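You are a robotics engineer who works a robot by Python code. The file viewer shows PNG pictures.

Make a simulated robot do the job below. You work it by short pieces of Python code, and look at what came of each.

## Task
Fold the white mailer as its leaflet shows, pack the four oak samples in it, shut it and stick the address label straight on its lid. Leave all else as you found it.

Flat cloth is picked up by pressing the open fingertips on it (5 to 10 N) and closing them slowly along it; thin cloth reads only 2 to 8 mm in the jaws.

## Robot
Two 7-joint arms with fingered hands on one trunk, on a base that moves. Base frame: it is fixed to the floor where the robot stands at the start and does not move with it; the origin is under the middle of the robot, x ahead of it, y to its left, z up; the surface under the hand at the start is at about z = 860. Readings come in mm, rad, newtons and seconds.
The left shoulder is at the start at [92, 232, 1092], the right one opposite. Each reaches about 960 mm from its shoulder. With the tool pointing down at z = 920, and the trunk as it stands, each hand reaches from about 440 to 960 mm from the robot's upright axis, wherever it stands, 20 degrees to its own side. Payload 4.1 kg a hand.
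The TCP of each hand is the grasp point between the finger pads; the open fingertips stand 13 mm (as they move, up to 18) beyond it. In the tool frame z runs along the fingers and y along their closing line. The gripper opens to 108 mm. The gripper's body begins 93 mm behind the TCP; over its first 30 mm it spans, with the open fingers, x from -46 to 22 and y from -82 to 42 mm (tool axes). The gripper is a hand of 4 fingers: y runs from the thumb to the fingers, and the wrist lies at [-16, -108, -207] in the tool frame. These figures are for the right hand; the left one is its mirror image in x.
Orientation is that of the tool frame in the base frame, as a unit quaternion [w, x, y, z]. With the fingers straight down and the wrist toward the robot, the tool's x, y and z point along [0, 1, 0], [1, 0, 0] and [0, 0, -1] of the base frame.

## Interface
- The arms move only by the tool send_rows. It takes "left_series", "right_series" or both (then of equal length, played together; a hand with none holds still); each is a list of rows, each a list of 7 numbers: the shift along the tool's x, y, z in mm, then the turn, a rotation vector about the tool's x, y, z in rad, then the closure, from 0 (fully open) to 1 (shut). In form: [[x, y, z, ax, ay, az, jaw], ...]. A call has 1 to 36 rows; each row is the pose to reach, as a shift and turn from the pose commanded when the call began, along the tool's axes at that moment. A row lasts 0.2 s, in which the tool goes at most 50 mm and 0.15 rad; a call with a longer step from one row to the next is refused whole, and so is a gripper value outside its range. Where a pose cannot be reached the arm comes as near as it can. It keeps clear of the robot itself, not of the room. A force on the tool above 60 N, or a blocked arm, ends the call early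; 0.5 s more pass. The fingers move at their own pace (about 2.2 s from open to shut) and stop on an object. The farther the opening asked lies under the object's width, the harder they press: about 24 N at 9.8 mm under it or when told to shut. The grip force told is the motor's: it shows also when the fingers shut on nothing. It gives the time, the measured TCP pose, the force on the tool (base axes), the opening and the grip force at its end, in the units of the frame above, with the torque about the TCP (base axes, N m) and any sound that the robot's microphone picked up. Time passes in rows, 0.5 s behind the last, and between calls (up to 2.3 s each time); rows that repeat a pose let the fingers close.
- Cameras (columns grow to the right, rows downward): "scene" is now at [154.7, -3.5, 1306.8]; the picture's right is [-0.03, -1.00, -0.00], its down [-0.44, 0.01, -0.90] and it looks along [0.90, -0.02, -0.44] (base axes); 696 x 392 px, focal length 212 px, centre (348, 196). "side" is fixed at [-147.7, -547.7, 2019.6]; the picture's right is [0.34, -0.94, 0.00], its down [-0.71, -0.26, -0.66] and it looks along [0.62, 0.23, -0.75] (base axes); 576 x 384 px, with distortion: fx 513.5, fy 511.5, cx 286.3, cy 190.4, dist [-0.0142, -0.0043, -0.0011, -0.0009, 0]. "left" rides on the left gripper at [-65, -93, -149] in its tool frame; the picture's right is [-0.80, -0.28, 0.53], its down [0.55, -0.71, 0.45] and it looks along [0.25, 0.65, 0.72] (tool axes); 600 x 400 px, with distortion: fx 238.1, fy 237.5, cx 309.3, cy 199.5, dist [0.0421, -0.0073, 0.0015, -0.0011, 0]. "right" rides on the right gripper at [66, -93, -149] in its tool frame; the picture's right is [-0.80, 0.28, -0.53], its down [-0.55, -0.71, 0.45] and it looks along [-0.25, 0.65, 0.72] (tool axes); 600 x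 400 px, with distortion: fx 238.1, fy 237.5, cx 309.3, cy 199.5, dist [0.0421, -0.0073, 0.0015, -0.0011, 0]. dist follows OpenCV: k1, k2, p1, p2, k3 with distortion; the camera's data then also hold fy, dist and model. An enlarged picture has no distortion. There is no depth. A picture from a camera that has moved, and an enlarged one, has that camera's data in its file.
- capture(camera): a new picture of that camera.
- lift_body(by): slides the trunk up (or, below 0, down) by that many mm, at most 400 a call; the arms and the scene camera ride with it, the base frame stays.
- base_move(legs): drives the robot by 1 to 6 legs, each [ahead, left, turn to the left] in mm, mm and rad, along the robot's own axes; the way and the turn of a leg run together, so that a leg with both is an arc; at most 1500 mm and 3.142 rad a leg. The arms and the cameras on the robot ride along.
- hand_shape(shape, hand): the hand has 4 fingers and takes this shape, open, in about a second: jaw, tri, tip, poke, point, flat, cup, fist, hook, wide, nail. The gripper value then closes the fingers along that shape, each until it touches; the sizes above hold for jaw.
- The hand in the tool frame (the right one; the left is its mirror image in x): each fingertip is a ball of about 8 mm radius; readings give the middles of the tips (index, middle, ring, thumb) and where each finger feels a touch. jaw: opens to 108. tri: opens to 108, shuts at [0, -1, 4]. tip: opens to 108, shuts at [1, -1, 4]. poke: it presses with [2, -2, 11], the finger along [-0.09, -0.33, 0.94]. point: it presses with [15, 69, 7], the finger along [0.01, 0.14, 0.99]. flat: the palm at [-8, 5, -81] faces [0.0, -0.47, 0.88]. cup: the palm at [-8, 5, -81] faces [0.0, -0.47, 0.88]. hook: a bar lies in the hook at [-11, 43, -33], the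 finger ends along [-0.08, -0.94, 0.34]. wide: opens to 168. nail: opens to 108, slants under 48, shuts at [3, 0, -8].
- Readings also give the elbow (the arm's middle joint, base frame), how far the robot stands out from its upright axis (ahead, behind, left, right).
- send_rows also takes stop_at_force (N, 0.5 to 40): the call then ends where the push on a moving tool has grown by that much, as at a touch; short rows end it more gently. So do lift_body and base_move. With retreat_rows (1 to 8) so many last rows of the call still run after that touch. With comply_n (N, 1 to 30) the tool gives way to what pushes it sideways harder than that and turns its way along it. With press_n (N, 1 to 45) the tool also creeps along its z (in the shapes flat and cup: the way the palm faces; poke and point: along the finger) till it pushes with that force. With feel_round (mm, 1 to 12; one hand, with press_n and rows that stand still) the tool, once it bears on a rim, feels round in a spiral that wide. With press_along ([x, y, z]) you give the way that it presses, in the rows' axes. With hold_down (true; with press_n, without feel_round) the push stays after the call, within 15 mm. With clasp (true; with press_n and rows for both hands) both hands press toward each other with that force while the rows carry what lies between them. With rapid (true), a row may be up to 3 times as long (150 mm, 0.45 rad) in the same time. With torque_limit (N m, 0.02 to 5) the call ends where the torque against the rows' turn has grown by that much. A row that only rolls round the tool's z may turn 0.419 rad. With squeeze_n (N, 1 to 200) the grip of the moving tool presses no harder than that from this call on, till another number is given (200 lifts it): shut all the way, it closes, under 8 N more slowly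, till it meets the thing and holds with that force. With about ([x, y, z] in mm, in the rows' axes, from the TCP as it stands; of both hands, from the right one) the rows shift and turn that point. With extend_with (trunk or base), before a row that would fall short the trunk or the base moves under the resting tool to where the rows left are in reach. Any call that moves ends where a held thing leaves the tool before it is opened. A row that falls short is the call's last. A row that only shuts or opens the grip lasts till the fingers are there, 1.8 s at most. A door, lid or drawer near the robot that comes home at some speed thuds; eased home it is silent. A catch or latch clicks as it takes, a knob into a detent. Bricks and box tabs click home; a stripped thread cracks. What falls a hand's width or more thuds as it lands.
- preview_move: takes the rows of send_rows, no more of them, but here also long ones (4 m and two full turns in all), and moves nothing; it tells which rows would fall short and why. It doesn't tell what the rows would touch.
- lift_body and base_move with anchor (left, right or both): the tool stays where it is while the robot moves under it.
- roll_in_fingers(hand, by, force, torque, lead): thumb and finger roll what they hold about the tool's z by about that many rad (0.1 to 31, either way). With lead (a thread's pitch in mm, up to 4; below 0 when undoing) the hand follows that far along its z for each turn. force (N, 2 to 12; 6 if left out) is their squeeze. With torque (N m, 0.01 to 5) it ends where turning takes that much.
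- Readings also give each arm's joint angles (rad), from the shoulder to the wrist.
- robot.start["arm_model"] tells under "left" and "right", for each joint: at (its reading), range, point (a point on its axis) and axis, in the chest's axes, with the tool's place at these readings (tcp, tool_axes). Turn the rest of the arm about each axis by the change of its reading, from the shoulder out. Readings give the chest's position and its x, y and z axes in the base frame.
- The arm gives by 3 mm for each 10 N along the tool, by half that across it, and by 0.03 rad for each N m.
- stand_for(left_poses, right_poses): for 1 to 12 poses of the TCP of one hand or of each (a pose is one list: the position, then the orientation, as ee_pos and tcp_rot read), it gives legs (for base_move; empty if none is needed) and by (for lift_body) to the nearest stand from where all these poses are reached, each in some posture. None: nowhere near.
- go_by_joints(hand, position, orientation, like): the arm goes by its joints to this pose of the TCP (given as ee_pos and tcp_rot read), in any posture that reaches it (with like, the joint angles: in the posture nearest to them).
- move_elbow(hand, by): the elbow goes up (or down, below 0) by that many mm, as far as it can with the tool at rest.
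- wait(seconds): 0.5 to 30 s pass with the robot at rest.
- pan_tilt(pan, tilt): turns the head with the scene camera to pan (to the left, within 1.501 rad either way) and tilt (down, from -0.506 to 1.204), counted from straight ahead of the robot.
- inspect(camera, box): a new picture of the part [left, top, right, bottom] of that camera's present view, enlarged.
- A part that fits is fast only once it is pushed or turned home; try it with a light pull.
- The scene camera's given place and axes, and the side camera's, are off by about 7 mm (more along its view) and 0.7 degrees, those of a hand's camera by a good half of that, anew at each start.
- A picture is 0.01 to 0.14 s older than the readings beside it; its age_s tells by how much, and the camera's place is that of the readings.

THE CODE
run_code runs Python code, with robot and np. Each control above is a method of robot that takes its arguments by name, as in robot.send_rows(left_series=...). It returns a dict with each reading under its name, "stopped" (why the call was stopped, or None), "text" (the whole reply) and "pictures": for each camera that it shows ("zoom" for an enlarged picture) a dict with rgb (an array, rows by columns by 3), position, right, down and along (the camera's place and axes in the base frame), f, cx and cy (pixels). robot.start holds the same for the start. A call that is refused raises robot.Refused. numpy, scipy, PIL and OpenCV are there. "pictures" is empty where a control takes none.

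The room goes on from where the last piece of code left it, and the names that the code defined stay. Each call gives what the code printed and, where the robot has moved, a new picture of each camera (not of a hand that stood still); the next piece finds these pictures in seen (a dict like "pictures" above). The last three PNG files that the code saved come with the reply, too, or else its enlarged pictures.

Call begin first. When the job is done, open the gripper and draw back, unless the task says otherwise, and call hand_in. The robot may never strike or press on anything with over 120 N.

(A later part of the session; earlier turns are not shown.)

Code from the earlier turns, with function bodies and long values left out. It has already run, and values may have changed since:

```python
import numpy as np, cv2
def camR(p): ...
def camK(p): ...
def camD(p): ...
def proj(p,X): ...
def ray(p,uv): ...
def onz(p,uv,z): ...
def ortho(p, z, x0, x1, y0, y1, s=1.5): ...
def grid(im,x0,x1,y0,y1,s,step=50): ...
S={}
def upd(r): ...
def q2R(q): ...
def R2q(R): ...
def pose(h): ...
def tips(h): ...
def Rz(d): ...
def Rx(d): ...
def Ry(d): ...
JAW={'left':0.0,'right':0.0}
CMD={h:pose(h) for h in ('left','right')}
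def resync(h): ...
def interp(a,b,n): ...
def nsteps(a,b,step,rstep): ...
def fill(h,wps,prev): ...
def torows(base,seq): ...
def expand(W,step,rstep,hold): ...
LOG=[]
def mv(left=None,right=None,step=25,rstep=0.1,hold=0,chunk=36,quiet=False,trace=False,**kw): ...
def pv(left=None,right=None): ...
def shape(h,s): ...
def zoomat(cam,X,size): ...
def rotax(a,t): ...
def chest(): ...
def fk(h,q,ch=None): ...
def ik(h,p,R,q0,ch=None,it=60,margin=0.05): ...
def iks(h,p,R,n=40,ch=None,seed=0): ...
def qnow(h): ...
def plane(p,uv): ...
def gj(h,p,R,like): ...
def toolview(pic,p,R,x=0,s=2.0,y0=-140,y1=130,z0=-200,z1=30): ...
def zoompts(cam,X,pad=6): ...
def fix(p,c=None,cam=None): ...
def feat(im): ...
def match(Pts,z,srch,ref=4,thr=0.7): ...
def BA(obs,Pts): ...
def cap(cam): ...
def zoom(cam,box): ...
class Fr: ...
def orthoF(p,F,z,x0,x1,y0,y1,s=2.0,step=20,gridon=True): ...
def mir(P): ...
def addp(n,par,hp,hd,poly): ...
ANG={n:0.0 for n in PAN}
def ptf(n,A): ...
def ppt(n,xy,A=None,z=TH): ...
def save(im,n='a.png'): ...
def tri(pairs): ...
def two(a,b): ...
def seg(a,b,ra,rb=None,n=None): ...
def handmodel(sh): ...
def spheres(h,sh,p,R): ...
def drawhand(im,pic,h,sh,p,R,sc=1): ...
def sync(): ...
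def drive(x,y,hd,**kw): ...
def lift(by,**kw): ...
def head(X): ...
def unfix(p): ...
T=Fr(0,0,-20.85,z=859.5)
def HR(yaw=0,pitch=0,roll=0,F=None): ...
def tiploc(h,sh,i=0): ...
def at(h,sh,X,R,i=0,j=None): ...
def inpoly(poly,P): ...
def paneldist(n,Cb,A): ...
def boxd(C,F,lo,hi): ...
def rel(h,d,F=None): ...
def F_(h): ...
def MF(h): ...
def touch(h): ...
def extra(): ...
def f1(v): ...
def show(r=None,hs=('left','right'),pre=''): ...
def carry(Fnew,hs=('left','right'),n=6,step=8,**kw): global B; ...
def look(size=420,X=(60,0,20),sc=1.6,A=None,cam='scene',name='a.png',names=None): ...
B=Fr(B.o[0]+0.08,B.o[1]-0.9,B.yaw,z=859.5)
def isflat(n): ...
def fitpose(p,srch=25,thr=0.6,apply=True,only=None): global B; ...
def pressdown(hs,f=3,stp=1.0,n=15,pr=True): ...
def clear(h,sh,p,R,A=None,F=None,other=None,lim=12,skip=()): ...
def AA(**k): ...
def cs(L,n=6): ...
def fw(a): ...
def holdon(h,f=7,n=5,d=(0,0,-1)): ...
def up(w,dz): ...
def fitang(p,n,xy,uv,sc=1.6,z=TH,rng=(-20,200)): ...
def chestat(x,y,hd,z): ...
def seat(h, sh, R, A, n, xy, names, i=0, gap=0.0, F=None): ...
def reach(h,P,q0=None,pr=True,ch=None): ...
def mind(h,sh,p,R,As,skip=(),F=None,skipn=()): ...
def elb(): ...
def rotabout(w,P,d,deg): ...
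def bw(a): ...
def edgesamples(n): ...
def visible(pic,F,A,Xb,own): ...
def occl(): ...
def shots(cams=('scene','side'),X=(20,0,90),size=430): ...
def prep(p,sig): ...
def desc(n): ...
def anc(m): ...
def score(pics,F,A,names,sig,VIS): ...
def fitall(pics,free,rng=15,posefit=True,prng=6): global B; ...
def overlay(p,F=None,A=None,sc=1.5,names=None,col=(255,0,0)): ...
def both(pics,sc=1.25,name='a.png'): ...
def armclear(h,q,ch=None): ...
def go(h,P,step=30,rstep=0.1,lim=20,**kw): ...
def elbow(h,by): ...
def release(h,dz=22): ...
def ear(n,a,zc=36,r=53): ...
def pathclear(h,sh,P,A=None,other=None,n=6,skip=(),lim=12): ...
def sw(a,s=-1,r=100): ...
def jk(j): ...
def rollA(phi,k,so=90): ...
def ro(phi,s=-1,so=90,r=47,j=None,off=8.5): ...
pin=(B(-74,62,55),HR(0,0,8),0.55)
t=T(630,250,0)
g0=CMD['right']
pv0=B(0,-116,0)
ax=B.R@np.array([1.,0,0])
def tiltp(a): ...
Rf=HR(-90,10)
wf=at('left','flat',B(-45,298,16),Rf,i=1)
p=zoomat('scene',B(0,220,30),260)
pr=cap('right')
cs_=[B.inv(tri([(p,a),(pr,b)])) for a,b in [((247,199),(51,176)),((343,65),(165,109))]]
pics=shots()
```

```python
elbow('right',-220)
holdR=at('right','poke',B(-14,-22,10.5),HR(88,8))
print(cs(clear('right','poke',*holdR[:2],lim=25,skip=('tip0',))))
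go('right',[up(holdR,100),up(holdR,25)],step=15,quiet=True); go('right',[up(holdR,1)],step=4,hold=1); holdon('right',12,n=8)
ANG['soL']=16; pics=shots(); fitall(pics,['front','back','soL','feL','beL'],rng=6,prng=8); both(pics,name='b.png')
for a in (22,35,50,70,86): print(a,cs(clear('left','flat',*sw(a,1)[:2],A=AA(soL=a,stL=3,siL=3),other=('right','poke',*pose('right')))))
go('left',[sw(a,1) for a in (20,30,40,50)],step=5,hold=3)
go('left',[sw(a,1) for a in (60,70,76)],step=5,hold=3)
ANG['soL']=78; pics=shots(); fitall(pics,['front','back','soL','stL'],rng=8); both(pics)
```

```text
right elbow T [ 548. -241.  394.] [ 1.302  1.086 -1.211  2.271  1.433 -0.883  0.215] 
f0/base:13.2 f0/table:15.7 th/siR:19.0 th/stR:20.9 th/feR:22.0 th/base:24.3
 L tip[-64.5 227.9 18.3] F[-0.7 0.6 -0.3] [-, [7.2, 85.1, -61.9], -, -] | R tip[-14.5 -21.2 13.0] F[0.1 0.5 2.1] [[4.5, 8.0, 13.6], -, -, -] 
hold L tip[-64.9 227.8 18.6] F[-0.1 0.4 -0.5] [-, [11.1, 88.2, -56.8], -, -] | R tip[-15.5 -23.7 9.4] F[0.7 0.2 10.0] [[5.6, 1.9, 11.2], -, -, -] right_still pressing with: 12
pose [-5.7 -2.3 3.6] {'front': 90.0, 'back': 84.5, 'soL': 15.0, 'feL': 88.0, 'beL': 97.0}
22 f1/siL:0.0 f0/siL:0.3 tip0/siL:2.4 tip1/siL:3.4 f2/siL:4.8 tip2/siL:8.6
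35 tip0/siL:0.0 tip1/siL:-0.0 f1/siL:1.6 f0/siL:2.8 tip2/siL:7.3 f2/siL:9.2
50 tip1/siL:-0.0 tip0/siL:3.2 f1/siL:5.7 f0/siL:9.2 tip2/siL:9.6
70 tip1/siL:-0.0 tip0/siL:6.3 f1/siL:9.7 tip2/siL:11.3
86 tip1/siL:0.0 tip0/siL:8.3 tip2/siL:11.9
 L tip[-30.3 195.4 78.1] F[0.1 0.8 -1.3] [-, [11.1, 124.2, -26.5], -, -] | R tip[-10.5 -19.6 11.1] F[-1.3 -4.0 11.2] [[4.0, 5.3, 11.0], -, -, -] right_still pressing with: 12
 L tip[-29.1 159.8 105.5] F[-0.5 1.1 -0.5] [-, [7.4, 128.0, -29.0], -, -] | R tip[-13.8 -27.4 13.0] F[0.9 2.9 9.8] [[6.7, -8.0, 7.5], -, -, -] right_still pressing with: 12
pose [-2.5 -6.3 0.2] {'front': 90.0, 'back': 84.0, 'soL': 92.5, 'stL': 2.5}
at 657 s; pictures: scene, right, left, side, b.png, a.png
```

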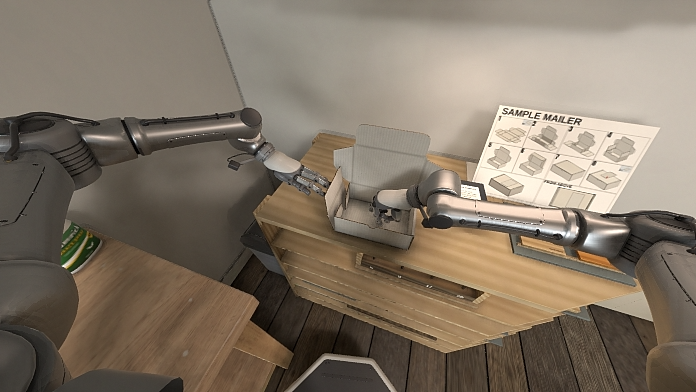

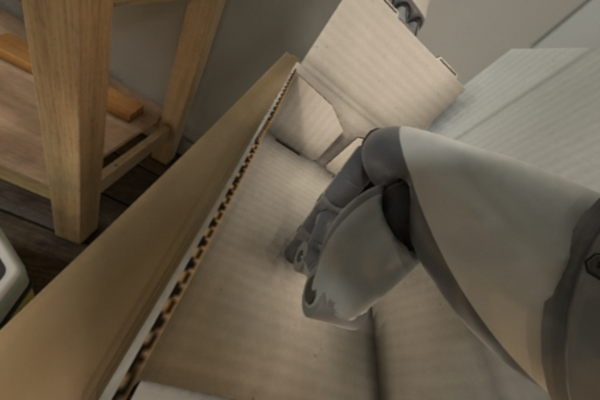

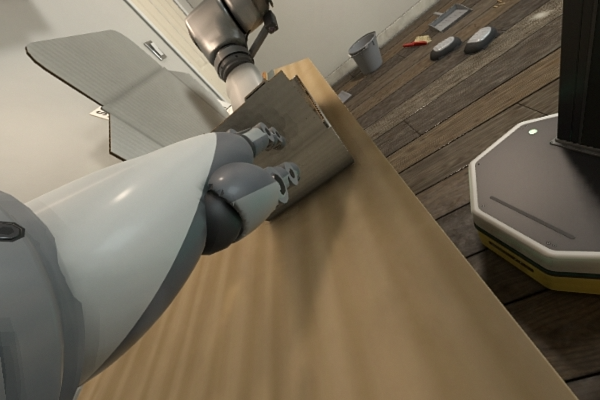

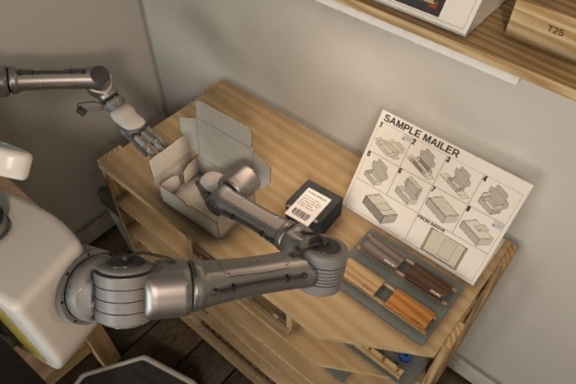

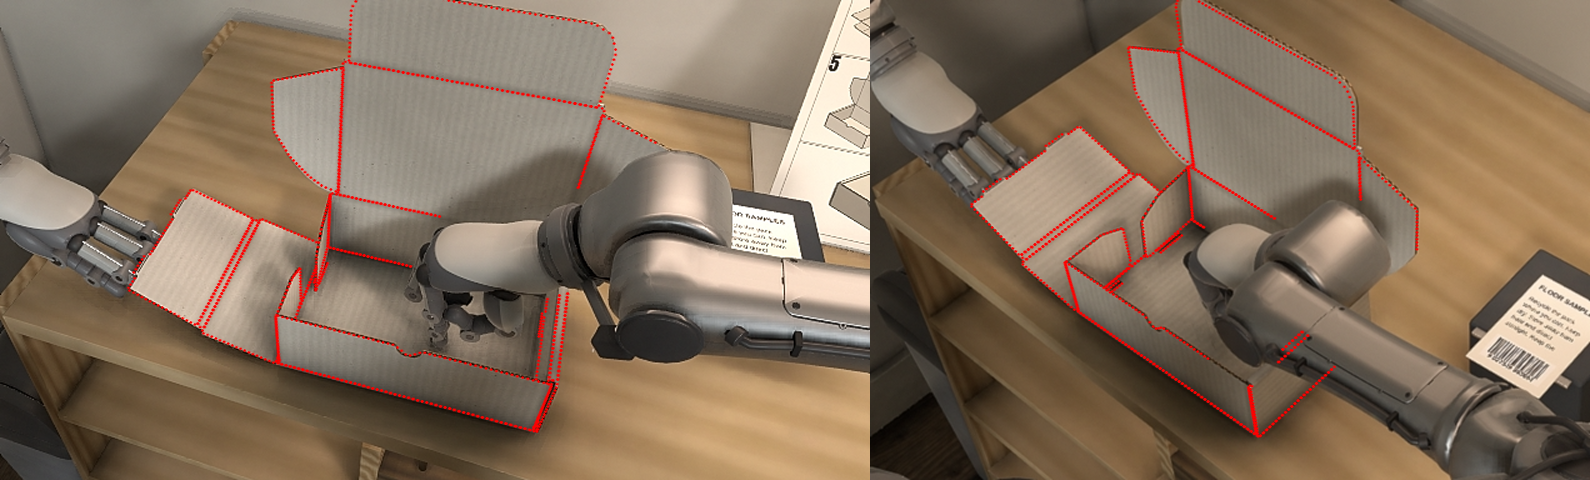

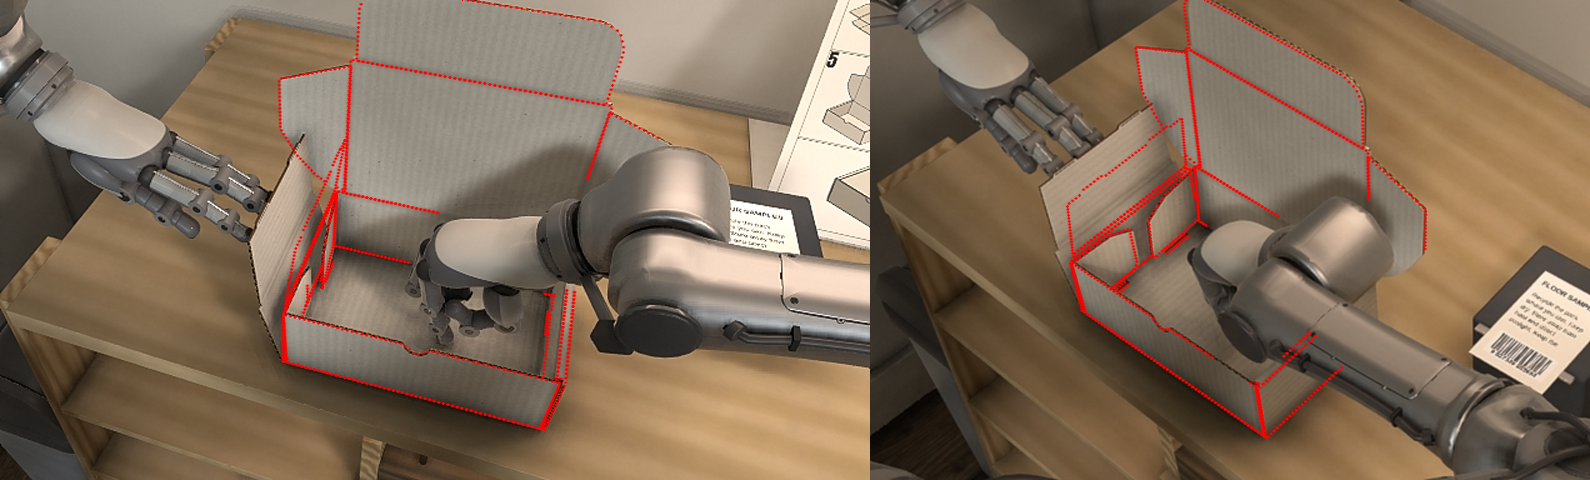

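```python
ANG.update(soL=75,stL=3,siL=3)
go('left',[sw(80,1),sw(86,1)],step=4,hold=4)
go('left',[sw(70,1),sw(50,1),sw(38,1)],step=8,quiet=True)
go('left',[rel('left',[0,45,60])],step=15,quiet=True); shape('left','jaw')
ANG.update(soL=57,stL=0,siL=0); pics=shots(); fitall(pics,['front','back','soL','feL','beL'],rng=6)
w=ro(0,1,so=52,off=25)
go('left',[up(w,15),w],step=12,hold=1)
go('left',[ro(0,1,so=60),ro(2,1,so=70),ro(3,1,so=80),ro(4,1,so=89)],step=5,hold=3)
for ph in ((15,30),(45,60),(75,90)): go('left',[ro(x,1) for x in ph],step=4,hold=3)
ANG.update(soL=90,stL=65,siL=24); pics=shots(); fitall(pics,['front','back','stL','siL'],rng=8); both(pics)
```

```text
L tip[-28.6 140.2 109.7] F[-0.1 0.8 -0.4] [-, [8.1, 123.8, -20.4], -, -] | R tip[-11.4 -20.5 12.7] F[-0.1 0.8 11.6] [[6.9, -6.6, 8.0], -, -, -] right_still pressing with: 12
pose [0.2 0.4 0.0] {'front': 90.0, 'back': 84.0, 'soL': 57.0, 'feL': 91.5, 'beL': 98.0}
 L tip[-22.1 215.8 82.1] F[0.0 0.2 0.5] - | R tip[-12.0 -22.3 12.7] F[1.5 -0.6 11.4] [[7.0, -6.9, 8.1], -, -, -] right_still pressing with: 12
 L tip[-21.0 125.1 124.5] F[0.0 0.6 -0.0] [[-3.0, 67.6, 8.4], -, -, -] | R tip[-12.0 -22.1 12.6] F[1.3 1.1 11.5] [[7.7, -7.4, 8.5], -, -, -] right_still pressing with: 12
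 L tip[-20.9 99.5 125.3] F[0.5 2.2 0.6] [[-7.7, 68.5, 7.9], [14.0, 63.2, 13.5], -, -] | R tip[-11.6 -22.6 12.8] F[1.6 1.4 11.3] [[7.9, -6.7, 8.2], -, -, -] right_still pressing with: 12
 L tip[-20.3 77.0 111.0] F[0.3 1.9 1.1] [-, [12.0, 64.4, 11.8], -, -] | R tip[-11.5 -23.3 11.4] F[0.4 0.6 12.2] [[7.3, -8.2, 8.0], -, -, -] right_still pressing with: 12
 L tip[-20.3 63.7 85.0] F[-0.1 0.5 1.7] [-, [11.3, 58.0, 13.4], -, -] w98.0 g0.0 | R tip[-11.6 -22.8 11.7] F[-0.9 -0.3 13.0] [[6.5, -8.0, 7.7], -, -, -] right_still pressing with: 12
pose [-1.5 -0.7 0.1] {'front': 91.0, 'back': 83.5, 'stL': 54.5, 'siL': 37.5}
at 679 s; pictures: scene, left, side, a.png
```

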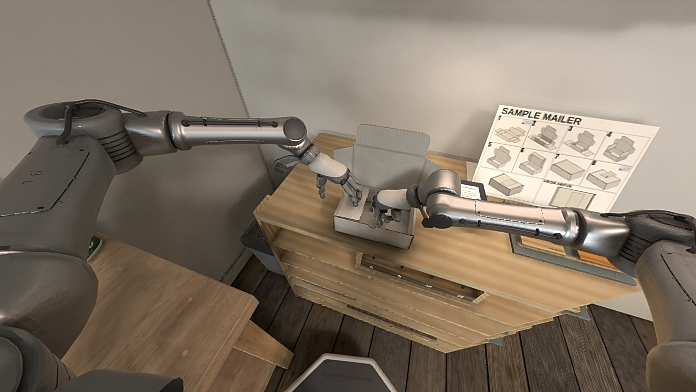

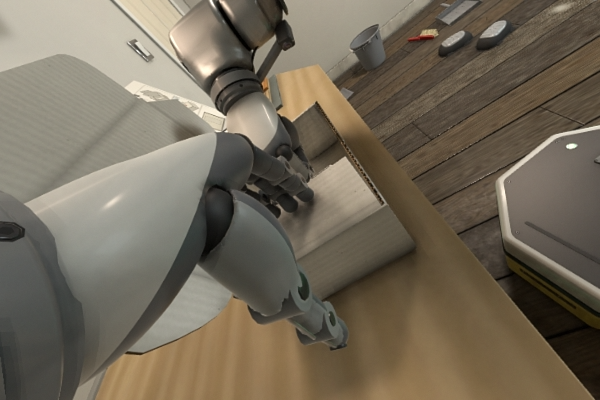

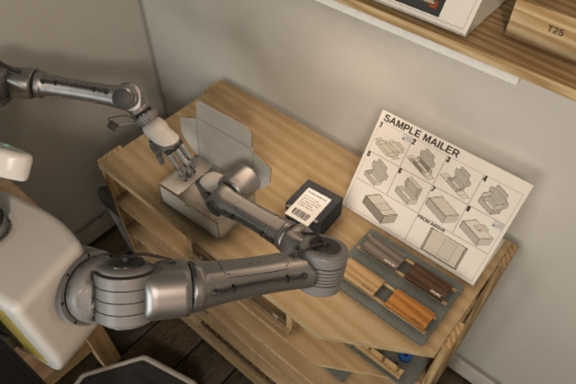

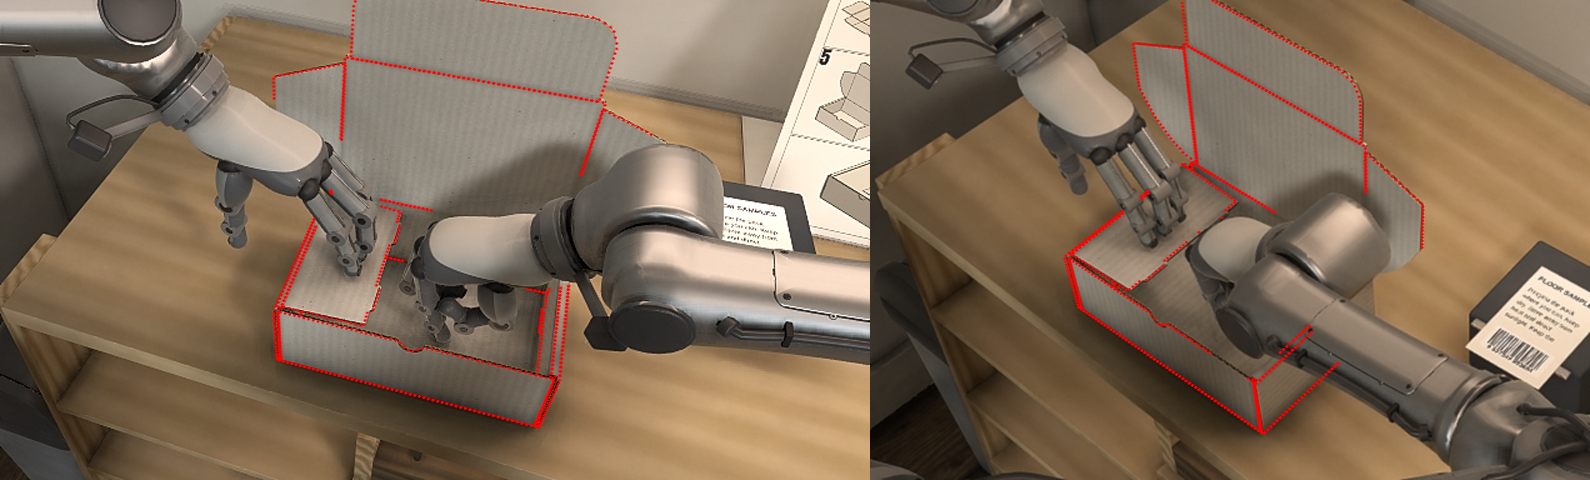

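```python
for ph in (100,122,145): w=ro(ph,1); print(ph,cs(clear('left',jk(w[2]),*w[:2],A=rollA(ph,'L'),other=('right','poke',*pose('right')),lim=25,skip=()),30).count('other'),[c for c in clear('left',jk(w[2]),*w[:2],A=rollA(ph,'L'),other=('right','poke',*pose('right')),lim=25) if c[2]=='other'][:1])
for ph in (100,110,122,135,145,155,163): go('left',[ro(ph,1)],step=3,hold=3)
w=(B(-10,112,24),HR(-90,0))
mv(left=[w+(0.76,)],step=3,hold=4,squeeze_n=12)
mv(left=[(B(-10,112,20),None,0.8)],step=3,hold=4)
mv(left=[(B(-10,112.5,22),None,1.0)],step=3,hold=6,squeeze_n=18)
mv(left=[(B(-10,113,23),None,1.0)],step=3,hold=8,squeeze_n=200)
p=zoomat('right',B(-35,108,8),70); save(p['rgb'])
```

```text
100 0 []
122 0 []
145 0 []
 L tip[-19.9 61.5 76.3] F[0.5 -0.3 1.6] [[-7.8, 54.1, 10.6], [11.4, 58.4, 12.1], -, -] w98.2 g0.1 | R tip[-10.7 -23.4 11.9] F[-1.3 -0.1 12.7] [[6.7, -8.3, 8.4], -, -, -] right_still pressing with: 12
 L tip[-19.1 60.9 66.0] F[-0.2 -0.4 2.4] [-, [12.1, 52.5, 13.2], -, -] w88.7 g0.1 | R tip[-10.6 -23.1 11.8] F[-1.3 -0.2 12.5] [[6.9, -7.7, 7.8], -, -, -] right_still pressing with: 12
 L tip[-19.9 62.4 57.1] F[-0.1 -0.9 2.2] [-, [9.9, 46.0, 13.1], -, -] w78.0 g0.0 | R tip[-10.7 -24.0 12.1] F[-1.3 -0.6 12.6] [[6.8, -6.5, 8.3], -, -, -] right_still pressing with: 12
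 L tip[-20.4 68.4 47.0] F[0.8 -1.1 1.6] [[-8.1, 36.3, 8.9], [9.9, 38.9, 12.3], -, -] w65.3 g0.0 | R tip[-9.3 -22.9 13.0] F[-1.0 0.1 12.8] [[7.4, -7.3, 7.3], -, -, -] right_still pressing with: 12
 L tip[-20.1 73.1 41.4] F[0.3 -2.2 1.1] [[-7.6, 29.6, 8.9], [9.3, 30.8, 10.3], -, -] w54.9 g0.1 | R tip[-9.0 -21.2 13.1] F[-0.4 0.7 12.1] [[7.1, -7.6, 7.7], -, -, -] right_still pressing with: 12
 L tip[-21.0 79.4 34.5] F[-0.2 -2.7 1.0] [[-8.1, 25.2, 7.1], [9.6, 25.6, 8.2], -, -] w44.2 g0.1 | R tip[-9.0 -21.3 13.2] F[-0.3 0.5 12.2] [[7.1, -6.9, 8.2], -, -, -] right_still pressing with: 12
 L tip[-18.8 84.5 29.2] F[0.2 -2.4 0.9] [[-8.0, 18.6, 5.9], [9.9, 19.0, 6.0], -, -] w32.4 g0.1 | R tip[-9.1 -21.2 13.1] F[-0.2 0.5 12.4] [[6.7, -6.5, 8.0], -, -, -] right_still pressing with: 12
 L tip[-19.4 86.7 24.0] F[-1.2 -5.0 12.2] [[-9.5, 17.4, 5.1], [10.0, 17.3, 6.1], [26.8, 14.9, 1.9], [-0.4, -8.5, 2.3]] w28.1 g6.2 | R tip[-9.5 -22.2 12.1] F[0.7 0.0 12.4] [[6.4, -5.8, 9.3], -, -, -] right_still pressing with: 12
  !! left err 8.6 0.015
 L tip[-18.6 85.7 23.6] F[-1.9 -5.1 15.3] [[-8.0, 16.9, 5.8], [9.8, 16.7, 4.9], [26.4, 16.1, 2.6], [-0.6, -9.3, 1.6]] w28.1 g11.8 | R tip[-9.5 -22.3 12.1] F[1.0 -0.4 12.0] [[6.9, -6.1, 9.6], -, -, -] right_still pressing with: 12
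 L tip[-20.4 88.6 22.5] F[-1.8 -11.4 23.2] [[-9.2, 18.2, 4.2], [9.4, 17.9, 5.0], [26.9, 17.6, 0.7], [0.5, -7.8, 1.4]] w28.7 g18.2 | R tip[-9.7 -20.5 12.2] F[0.8 -0.2 12.2] [[7.4, -4.8, 8.7], -, -, -] right_still pressing with: 12
 L tip[-18.2 87.1 23.4] F[-2.3 -11.5 21.6] [[-9.3, 19.3, 5.4], [8.7, 19.7, 5.1], [27.4, 16.8, 1.4], [-0.9, -6.8, 0.9]] w27.3 g23.9 | R tip[-10.1 -22.4 12.0] F[1.6 1.4 11.5] [[7.0, -7.3, 7.9], -, -, -] right_still pressing with: 12
at 698 s; pictures: scene, left, side, a.png
```

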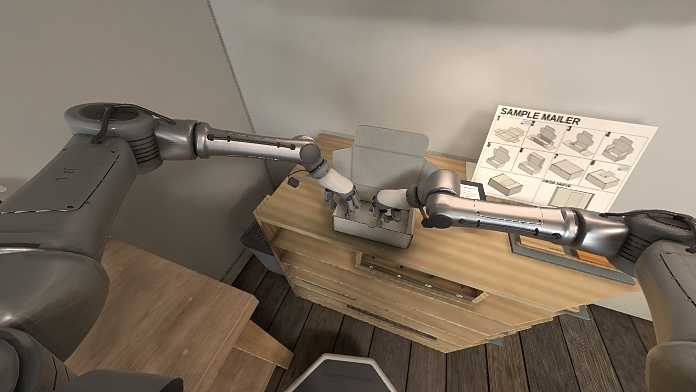

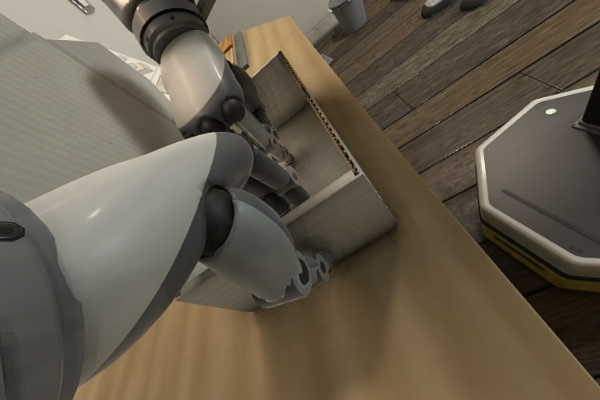

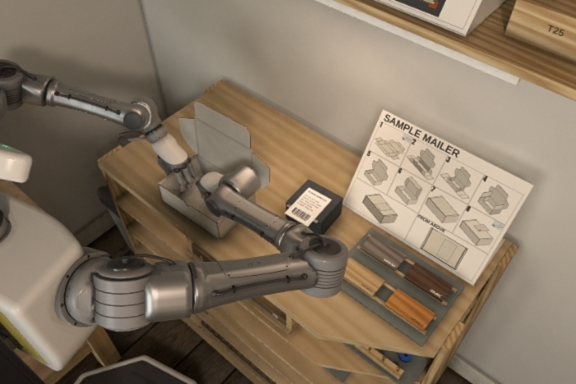

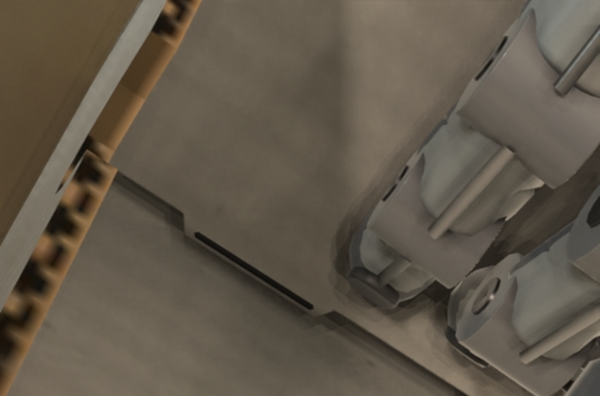

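```python
def nudge(h,d,hold=4,**kw):
    R=pose(h)[1]; v=R.T@(B.R@np.array(d,float))
    upd(robot.send_rows(**{h+'_series':[[float(x) for x in v]+[0,0,0,JAW[h]]]*(hold+1)},**kw)); LOG.append(S['text']); resync(h); show(hs=(h,))
for i in range(10):
    f=MF('left')
    if f[2]<-1.5 and abs(f[1])<2 : break
    nudge('left',[0,float(np.clip(f[1]*0.25,-2,2)),float(np.clip((f[2]+3)*0.3,-1,2.5))])
    if S['left_width']<12: break
p=zoomat('right',B(-35,108,8),70); save(p['rgb'])
```

```text
L tip[-18.5 88.2 23.2] F[-1.4 -8.3 18.5] [[-9.0, 17.9, 4.8], [10.4, 18.0, 4.9], [26.6, 16.9, 0.5], [-1.0, -7.4, 0.3]] w27.7 g23.7 right_still pressing with: 12
 L tip[-19.0 89.0 24.0] F[-2.0 -4.8 12.3] [[-9.5, 16.1, 5.5], [8.8, 16.1, 4.7], [26.8, 15.7, 1.0], [-0.5, -6.8, 1.1]] w25.3 g24.0 right_still pressing with: 12
 L tip[-17.8 90.9 23.8] F[-0.5 -2.0 8.3] [[-8.8, 15.4, 6.0], [8.5, 14.3, 4.2], [27.1, 15.4, 1.1], [-1.1, -7.3, 1.2]] w24.6 g23.8 right_still pressing with: 12
 L tip[-18.8 91.3 24.0] F[-0.4 -0.2 4.0] [[-8.8, 13.4, 5.0], [9.6, 14.6, 3.7], [27.5, 12.8, 0.8], [-1.5, -7.0, 1.1]] w24.2 g24.0 right_still pressing with: 12
 L tip[-19.6 98.3 22.9] F[0.8 1.3 0.0] [[-7.9, 9.2, 4.2], [9.9, 10.0, 2.7], [26.1, 10.4, 0.0], [-0.8, -4.7, 1.6]] w16.2 g24.1 right_still pressing with: 12
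 L tip[-20.8 99.8 21.3] F[0.0 3.7 -1.2] [[-9.2, 8.0, 4.7], [9.9, 8.2, 2.9], [26.9, 8.2, -1.3], [-0.7, -2.5, 1.3]] w11.7 g23.7 right_still pressing with: 12
at 707 s; pictures: scene, left, side, a.png
```

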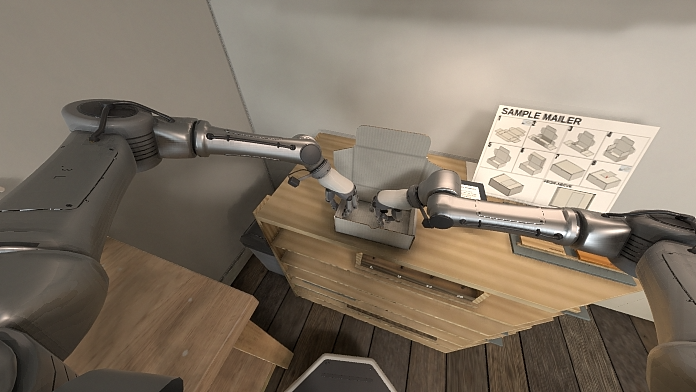

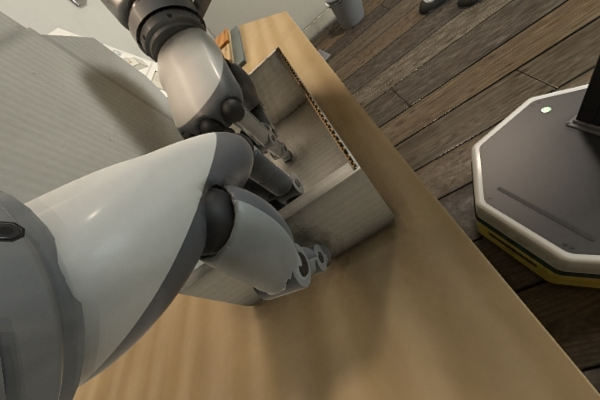

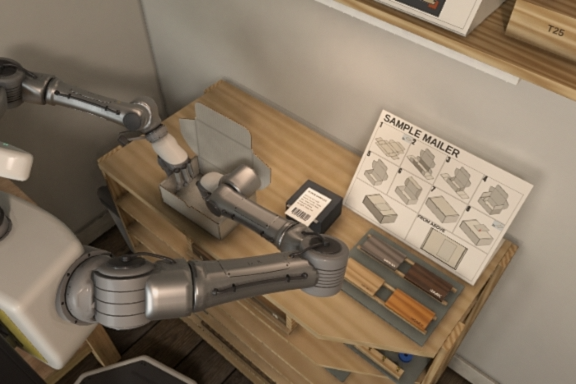

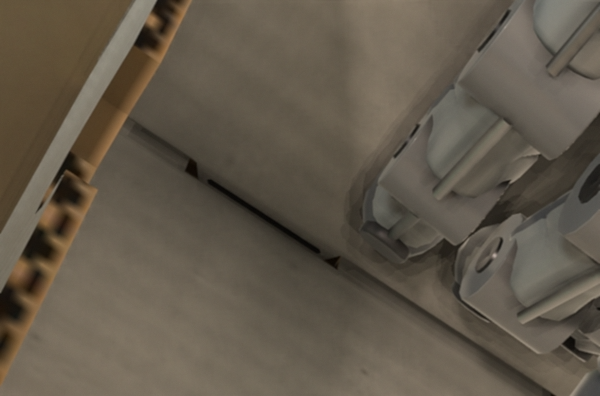

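```python
nudge('left',[0,2.5,0])
mv(left=[(None,None,0.82)],hold=5); resync('left')
pics=shots(); fitall(pics,['front','back'],rng=3,prng=4)
mv(left=[(B(-10,113,17),HR(-90,0))],step=3,hold=2)
mv(left=[(None,None,1.0)],hold=10)
mv(left=[(None,None,0.6)],hold=4); resync('left')
go('left',[rel('left',[0,0,80])],step=10)
ANG.update(soL=90,stL=90,siL=90,feL=90,beL=90)
Rt=HR(-90,10); wt=at('left','jaw0.6',B(5,109.5,74.5+8+3),Rt,i=1,j=0.6)
go('left',[up(wt,15),wt],step=10,hold=2); print(B.inv(tips('left')))
for i in range(9):
    mv(left=[rel('left',[0,0,-1.2])],hold=3)
    if 'click' in S['text'] or MF('left')[2]>9: break
p=zoomat('right',B(-35,108,8),70); save(p['rgb'])
```

```text
L tip[-19.5 101.6 23.7] F[0.3 0.4 -0.1] [[-10.3, 8.0, 4.5], [9.9, 7.9, 3.0], [26.9, 7.6, -0.4], [-0.7, -0.6, 1.1]] w9.5 g23.5 right_still pressing with: 12
 L tip[-19.5 97.3 22.8] F[-0.0 0.0 -1.0] - w19.5 g0.1 | R tip[-9.1 -23.6 10.7] F[0.4 -0.3 11.4] [[6.7, -7.0, 7.0], -, -, -] right_still pressing with: 12 ; heard: click, click
pose [1.1 0.1 0.3] {'front': 90.5, 'back': 85.0}
 L tip[-18.8 96.2 12.7] F[-0.2 0.1 -0.1] - w19.5 g0.1 | R tip[-9.3 -23.4 11.1] F[-0.7 -1.7 11.8] [[6.9, -8.1, 7.9], -, -, -] right_still pressing with: 12
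 L tip[-19.3 102.4 12.2] F[0.3 0.0 -0.2] [[-9.1, 5.6, 4.1], [10.3, 5.3, 4.4], [26.3, 5.6, -0.1], [-1.6, -2.4, 3.1]] w5.2 g24.2 | R tip[-9.6 -21.6 11.5] F[-1.3 -1.8 11.6] [[7.2, -6.4, 8.8], -, -, -] right_still pressing with: 12
 L tip[-19.6 84.4 12.2] F[0.0 0.0 -0.1] - w41.9 g0.1 | R tip[-10.0 -22.1 12.5] F[-0.5 -1.5 11.7] [[6.8, -6.8, 7.7], -, -, -] right_still pressing with: 12
 L tip[-21.2 83.8 93.1] F[-0.4 0.1 -0.6] - w41.9 g0.2 | R tip[-9.9 -21.8 13.0] F[2.5 1.2 11.9] [[7.0, -8.2, 7.1], -, -, -] right_still pressing with: 12
 L tip[-15.4 108.9 85.4] F[0.3 -0.1 -0.5] - w41.9 g0.0 | R tip[-9.8 -22.0 12.9] F[0.1 0.4 11.4] [[7.1, -7.3, 8.8], -, -, -] right_still pressing with: 12
[[-15.39  108.889  85.392]
 [  4.609 108.939  86.232]
 [ 20.302 108.929  90.321]
 [ -4.019 166.513  77.068]]
 L tip[-14.6 109.4 85.0] F[-0.1 0.1 -0.2] - w41.9 g0.1 | R tip[-9.9 -22.0 13.1] F[0.7 0.1 11.8] [[6.8, -8.6, 8.3], -, -, -] right_still pressing with: 12
 L tip[-14.7 109.5 84.5] F[0.4 0.2 0.9] [-, [13.8, 27.6, 12.8], -, -] w42.8 g0.1 | R tip[-9.8 -22.0 12.9] F[0.5 -0.1 12.0] [[7.0, -8.6, 7.7], -, -, -] right_still pressing with: 12
 L tip[-15.2 107.9 83.8] F[-1.3 -0.3 3.3] [-, [11.3, 27.2, 13.3], -, -] w42.8 g0.1 | R tip[-10.7 -23.0 11.6] F[0.7 -0.8 11.8] [[7.4, -6.9, 8.1], -, -, -] right_still pressing with: 12
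 L tip[-14.7 107.8 83.9] F[-1.8 0.6 5.8] [-, [12.4, 26.6, 13.6], -, -] w42.5 g0.1 | R tip[-11.8 -23.7 10.9] F[0.8 -1.1 12.4] [[7.0, -7.0, 8.0], -, -, -] right_still pressing with: 12
 L tip[-14.3 107.3 84.5] F[-1.5 0.2 7.7] [-, [11.7, 28.2, 12.9], -, -] w42.4 g0.0 | R tip[-11.0 -22.8 12.3] F[1.0 -1.0 12.2] [[6.7, -7.8, 7.5], -, -, -] right_still pressing with: 12
 L tip[-16.3 108.3 83.2] F[-1.6 0.3 10.5] [-, [9.8, 26.3, 12.1], -, -] w43.0 g0.0 | R tip[-11.1 -23.0 12.3] F[1.1 -1.5 11.6] [[6.7, -7.8, 8.5], -, -, -] right_still pressing with: 12
at 730 s; pictures: scene, left, side, a.png
```

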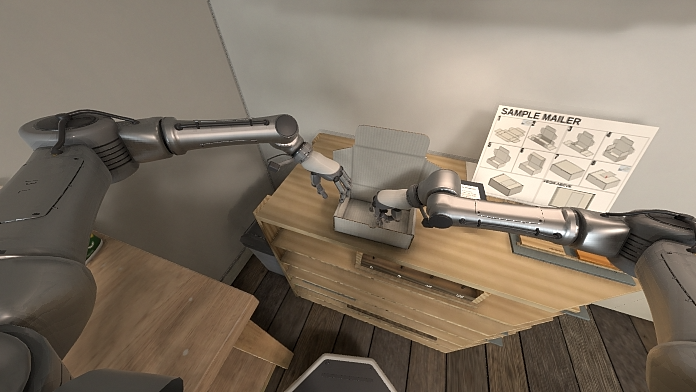

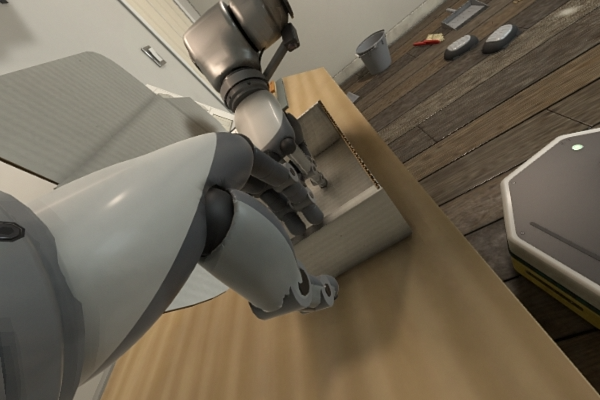

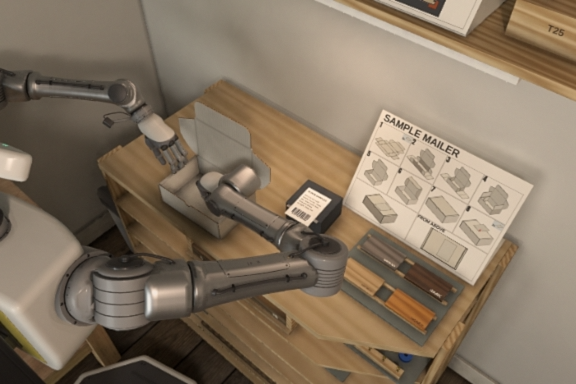

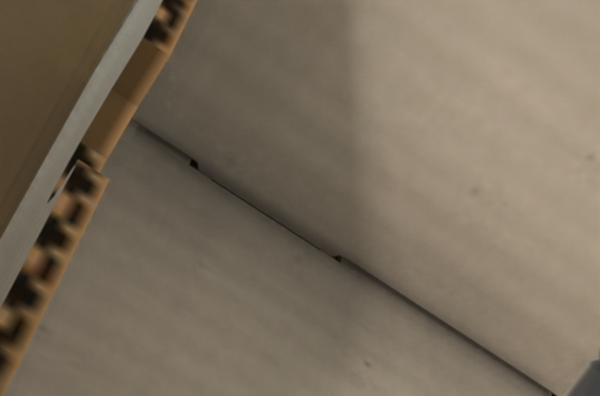

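```python
mv(left=[rel('left',[0,0,30])],step=6,quiet=True)
pL=zoomat('right',B(-35,108,8),70)
release('right'); go('right',[rel('right',[0,0,100])],step=15,quiet=True)
go('right',[(B(-40,-220,200),HR(70,0))],quiet=True); shape('right','jaw')
go('left',[(B(-30,60,130),HR(-88,5))],step=15,quiet=True)
pics=shots(); fitall(pics,['front','back','lid','dustL','dustR','soL','soR'],rng=4); both(pics,name='b.png')
pR=zoomat('left',B(-10,-108,8),130)
save(np.hstack([pL['rgb'][:390],pR['rgb'][:390]]))
print(T.inv(B.o),B.yaw-T.yaw)
head(T(760,-320,0)); ps=zoomat('scene',T(770,-320,10),230); save(ps['rgb'],'c.png')
```

```text
pose [3.2 1.1 -0.2] {'front': 88.0, 'back': 88.0, 'lid': -1.5, 'dustL': 6.5, 'dustR': 2.5, 'soL': 91.0, 'soR': 89.0}
[626.825 233.964   0.   ] 2.912967414332943
at 742 s; pictures: scene, right, left, side, b.png, a.png, c.png
```

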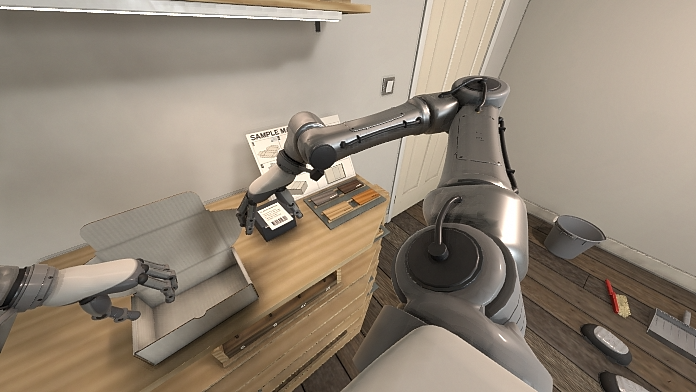

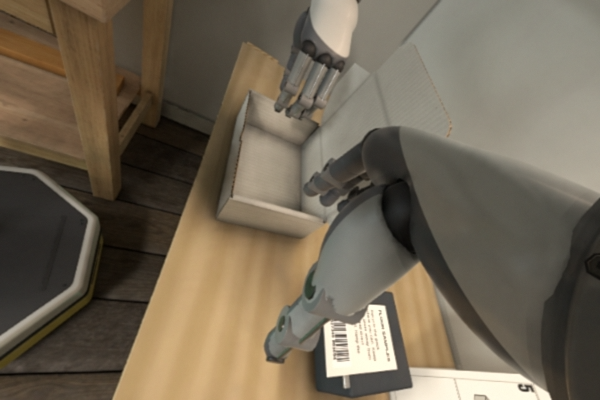

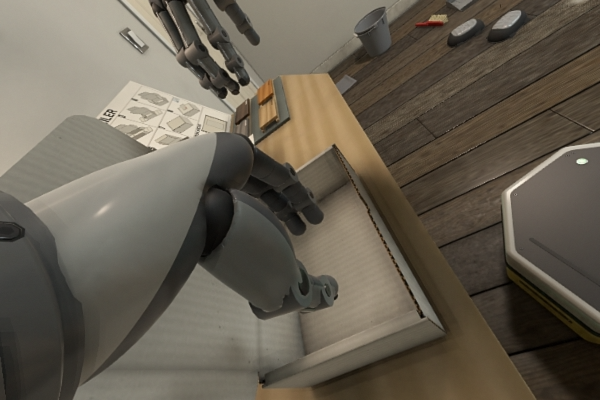

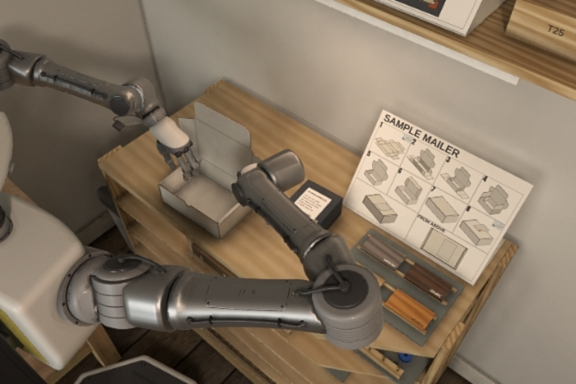

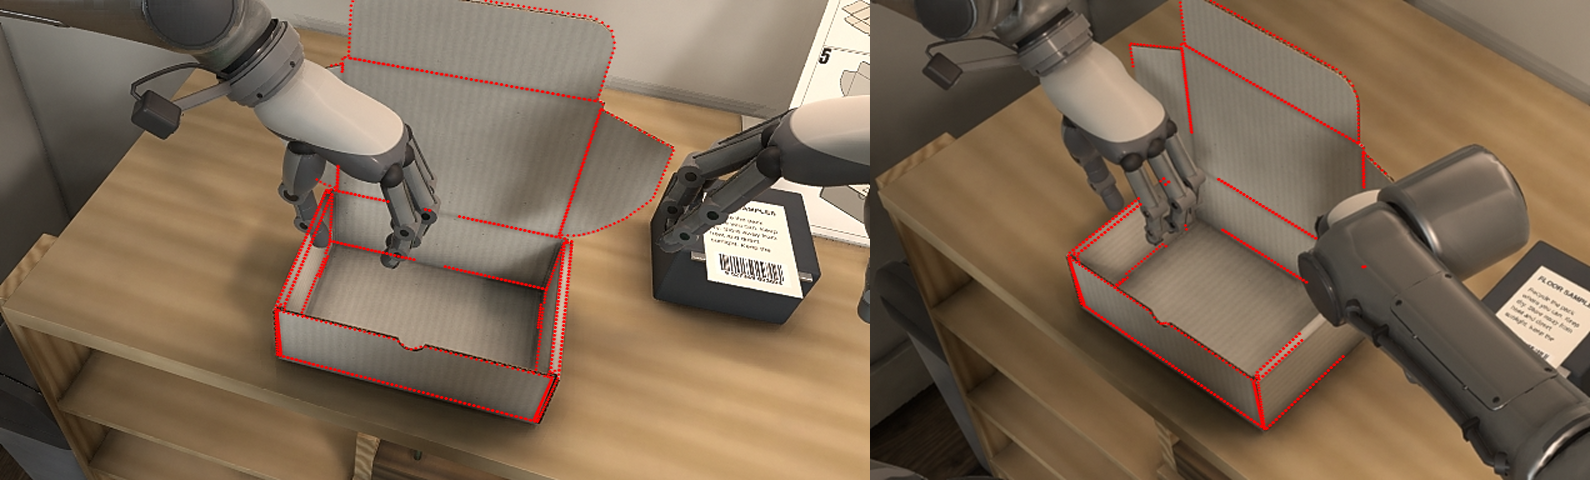

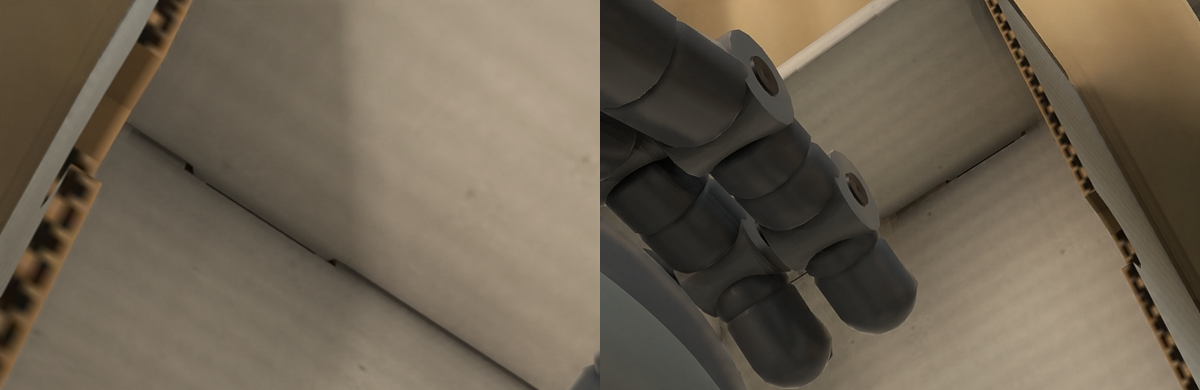

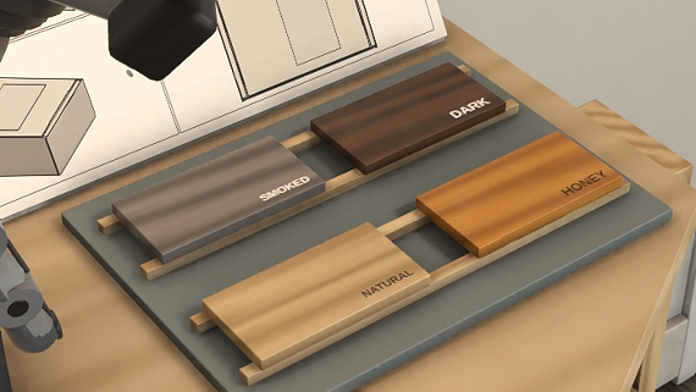

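```python
head(B(0,0,50)); ANG.update(soL=90,soR=90,front=89.5,back=87,lid=0)
pics=shots(); fitall(pics,['front','back','lid'],rng=3,prng=3)
go('left',[(B(-30,150,140),HR(-88,8))],step=15,quiet=True)
Rt=HR(90,10); wt=at('right','jaw0.6',B(12,-111,74.5+8+4),Rt,i=1,j=0.6)
go('right',[up(wt,60),up(wt,12)],step=20,hold=2,quiet=True); go('right',[wt],step=5,hold=2); print(B.inv(tips('right')))
for i in range(9):
    mv(right=[rel('right',[0,0,-1.2])],hold=3)
    if MF('right')[2]>8: break
p1=zoomat('left',B(-35,-108,8),70)
mv(right=[rel('right',[0,0,30])],step=5)
p2=zoomat('left',B(-35,-108,8),70); save(np.hstack([p1['rgb'],p2['rgb']]))
```

```text
pose [-0.9 -1.1 0.3] {'front': 89.0, 'back': 89.5, 'lid': -4.5}
 L tip[-37.5 119.6 139.1] F[0.2 -0.0 -0.3] - w42.8 g0.0 | R tip[-7.4 -112.6 86.8] F[-0.3 0.1 0.2] - w43.9 g0.0 
[[  -7.439 -112.64    86.844]
 [  10.766 -112.028   87.513]
 [  28.776 -111.8     90.35 ]
 [   3.308 -170.033   78.039]]
 L tip[-37.5 119.6 139.1] F[0.2 0.2 0.2] - w42.8 g0.1 | R tip[-7.1 -111.4 84.3] F[-0.2 -0.0 0.0] - w43.9 g0.1 
 L tip[-37.5 119.6 139.1] F[-0.1 -0.1 -0.2] - w42.8 g0.0 | R tip[-6.3 -113.4 84.8] F[-0.3 0.2 0.1] - w43.9 g0.0 
 L tip[-37.5 119.6 139.1] F[-0.3 -0.0 -0.3] - w42.8 g0.2 | R tip[-6.9 -111.2 84.2] F[0.1 0.1 0.5] [-, [-14.2, 28.3, 13.1], -, -] w43.9 g0.0 
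 L tip[-37.6 119.6 139.1] F[-0.1 -0.2 -0.0] - w42.8 g0.1 | R tip[-7.4 -111.4 82.5] F[-0.5 -0.1 3.1] [-, [-12.4, 26.9, 12.6], -, -] w43.9 g0.1 
 L tip[-38.7 118.6 140.5] F[0.4 -0.2 0.3] - w42.8 g0.0 | R tip[-6.4 -110.9 84.4] F[-0.3 -0.5 5.9] [-, [-12.4, 26.7, 12.5], -, -] w43.1 g0.1 
 L tip[-38.5 118.4 140.7] F[-0.1 -0.2 0.3] - w42.8 g0.0 | R tip[-6.0 -112.7 83.8] F[-0.7 -0.5 7.0] [-, [-12.0, 28.0, 11.9], -, -] w44.6 g0.1 
 L tip[-38.9 118.5 140.8] F[-0.2 -0.3 -0.3] - w42.8 g0.1 | R tip[-6.8 -110.6 83.2] F[-1.5 -0.4 10.9] [-, [-11.0, 27.1, 13.6], -, -] w43.5 g0.1 
 L tip[-38.3 118.4 140.7] F[0.8 0.1 -0.4] - w42.8 g0.0 | R tip[-6.1 -112.9 108.4] F[-0.7 -0.0 -0.4] - w43.5 g0.1
at 758 s; pictures: scene, right, left, side, a.png
```

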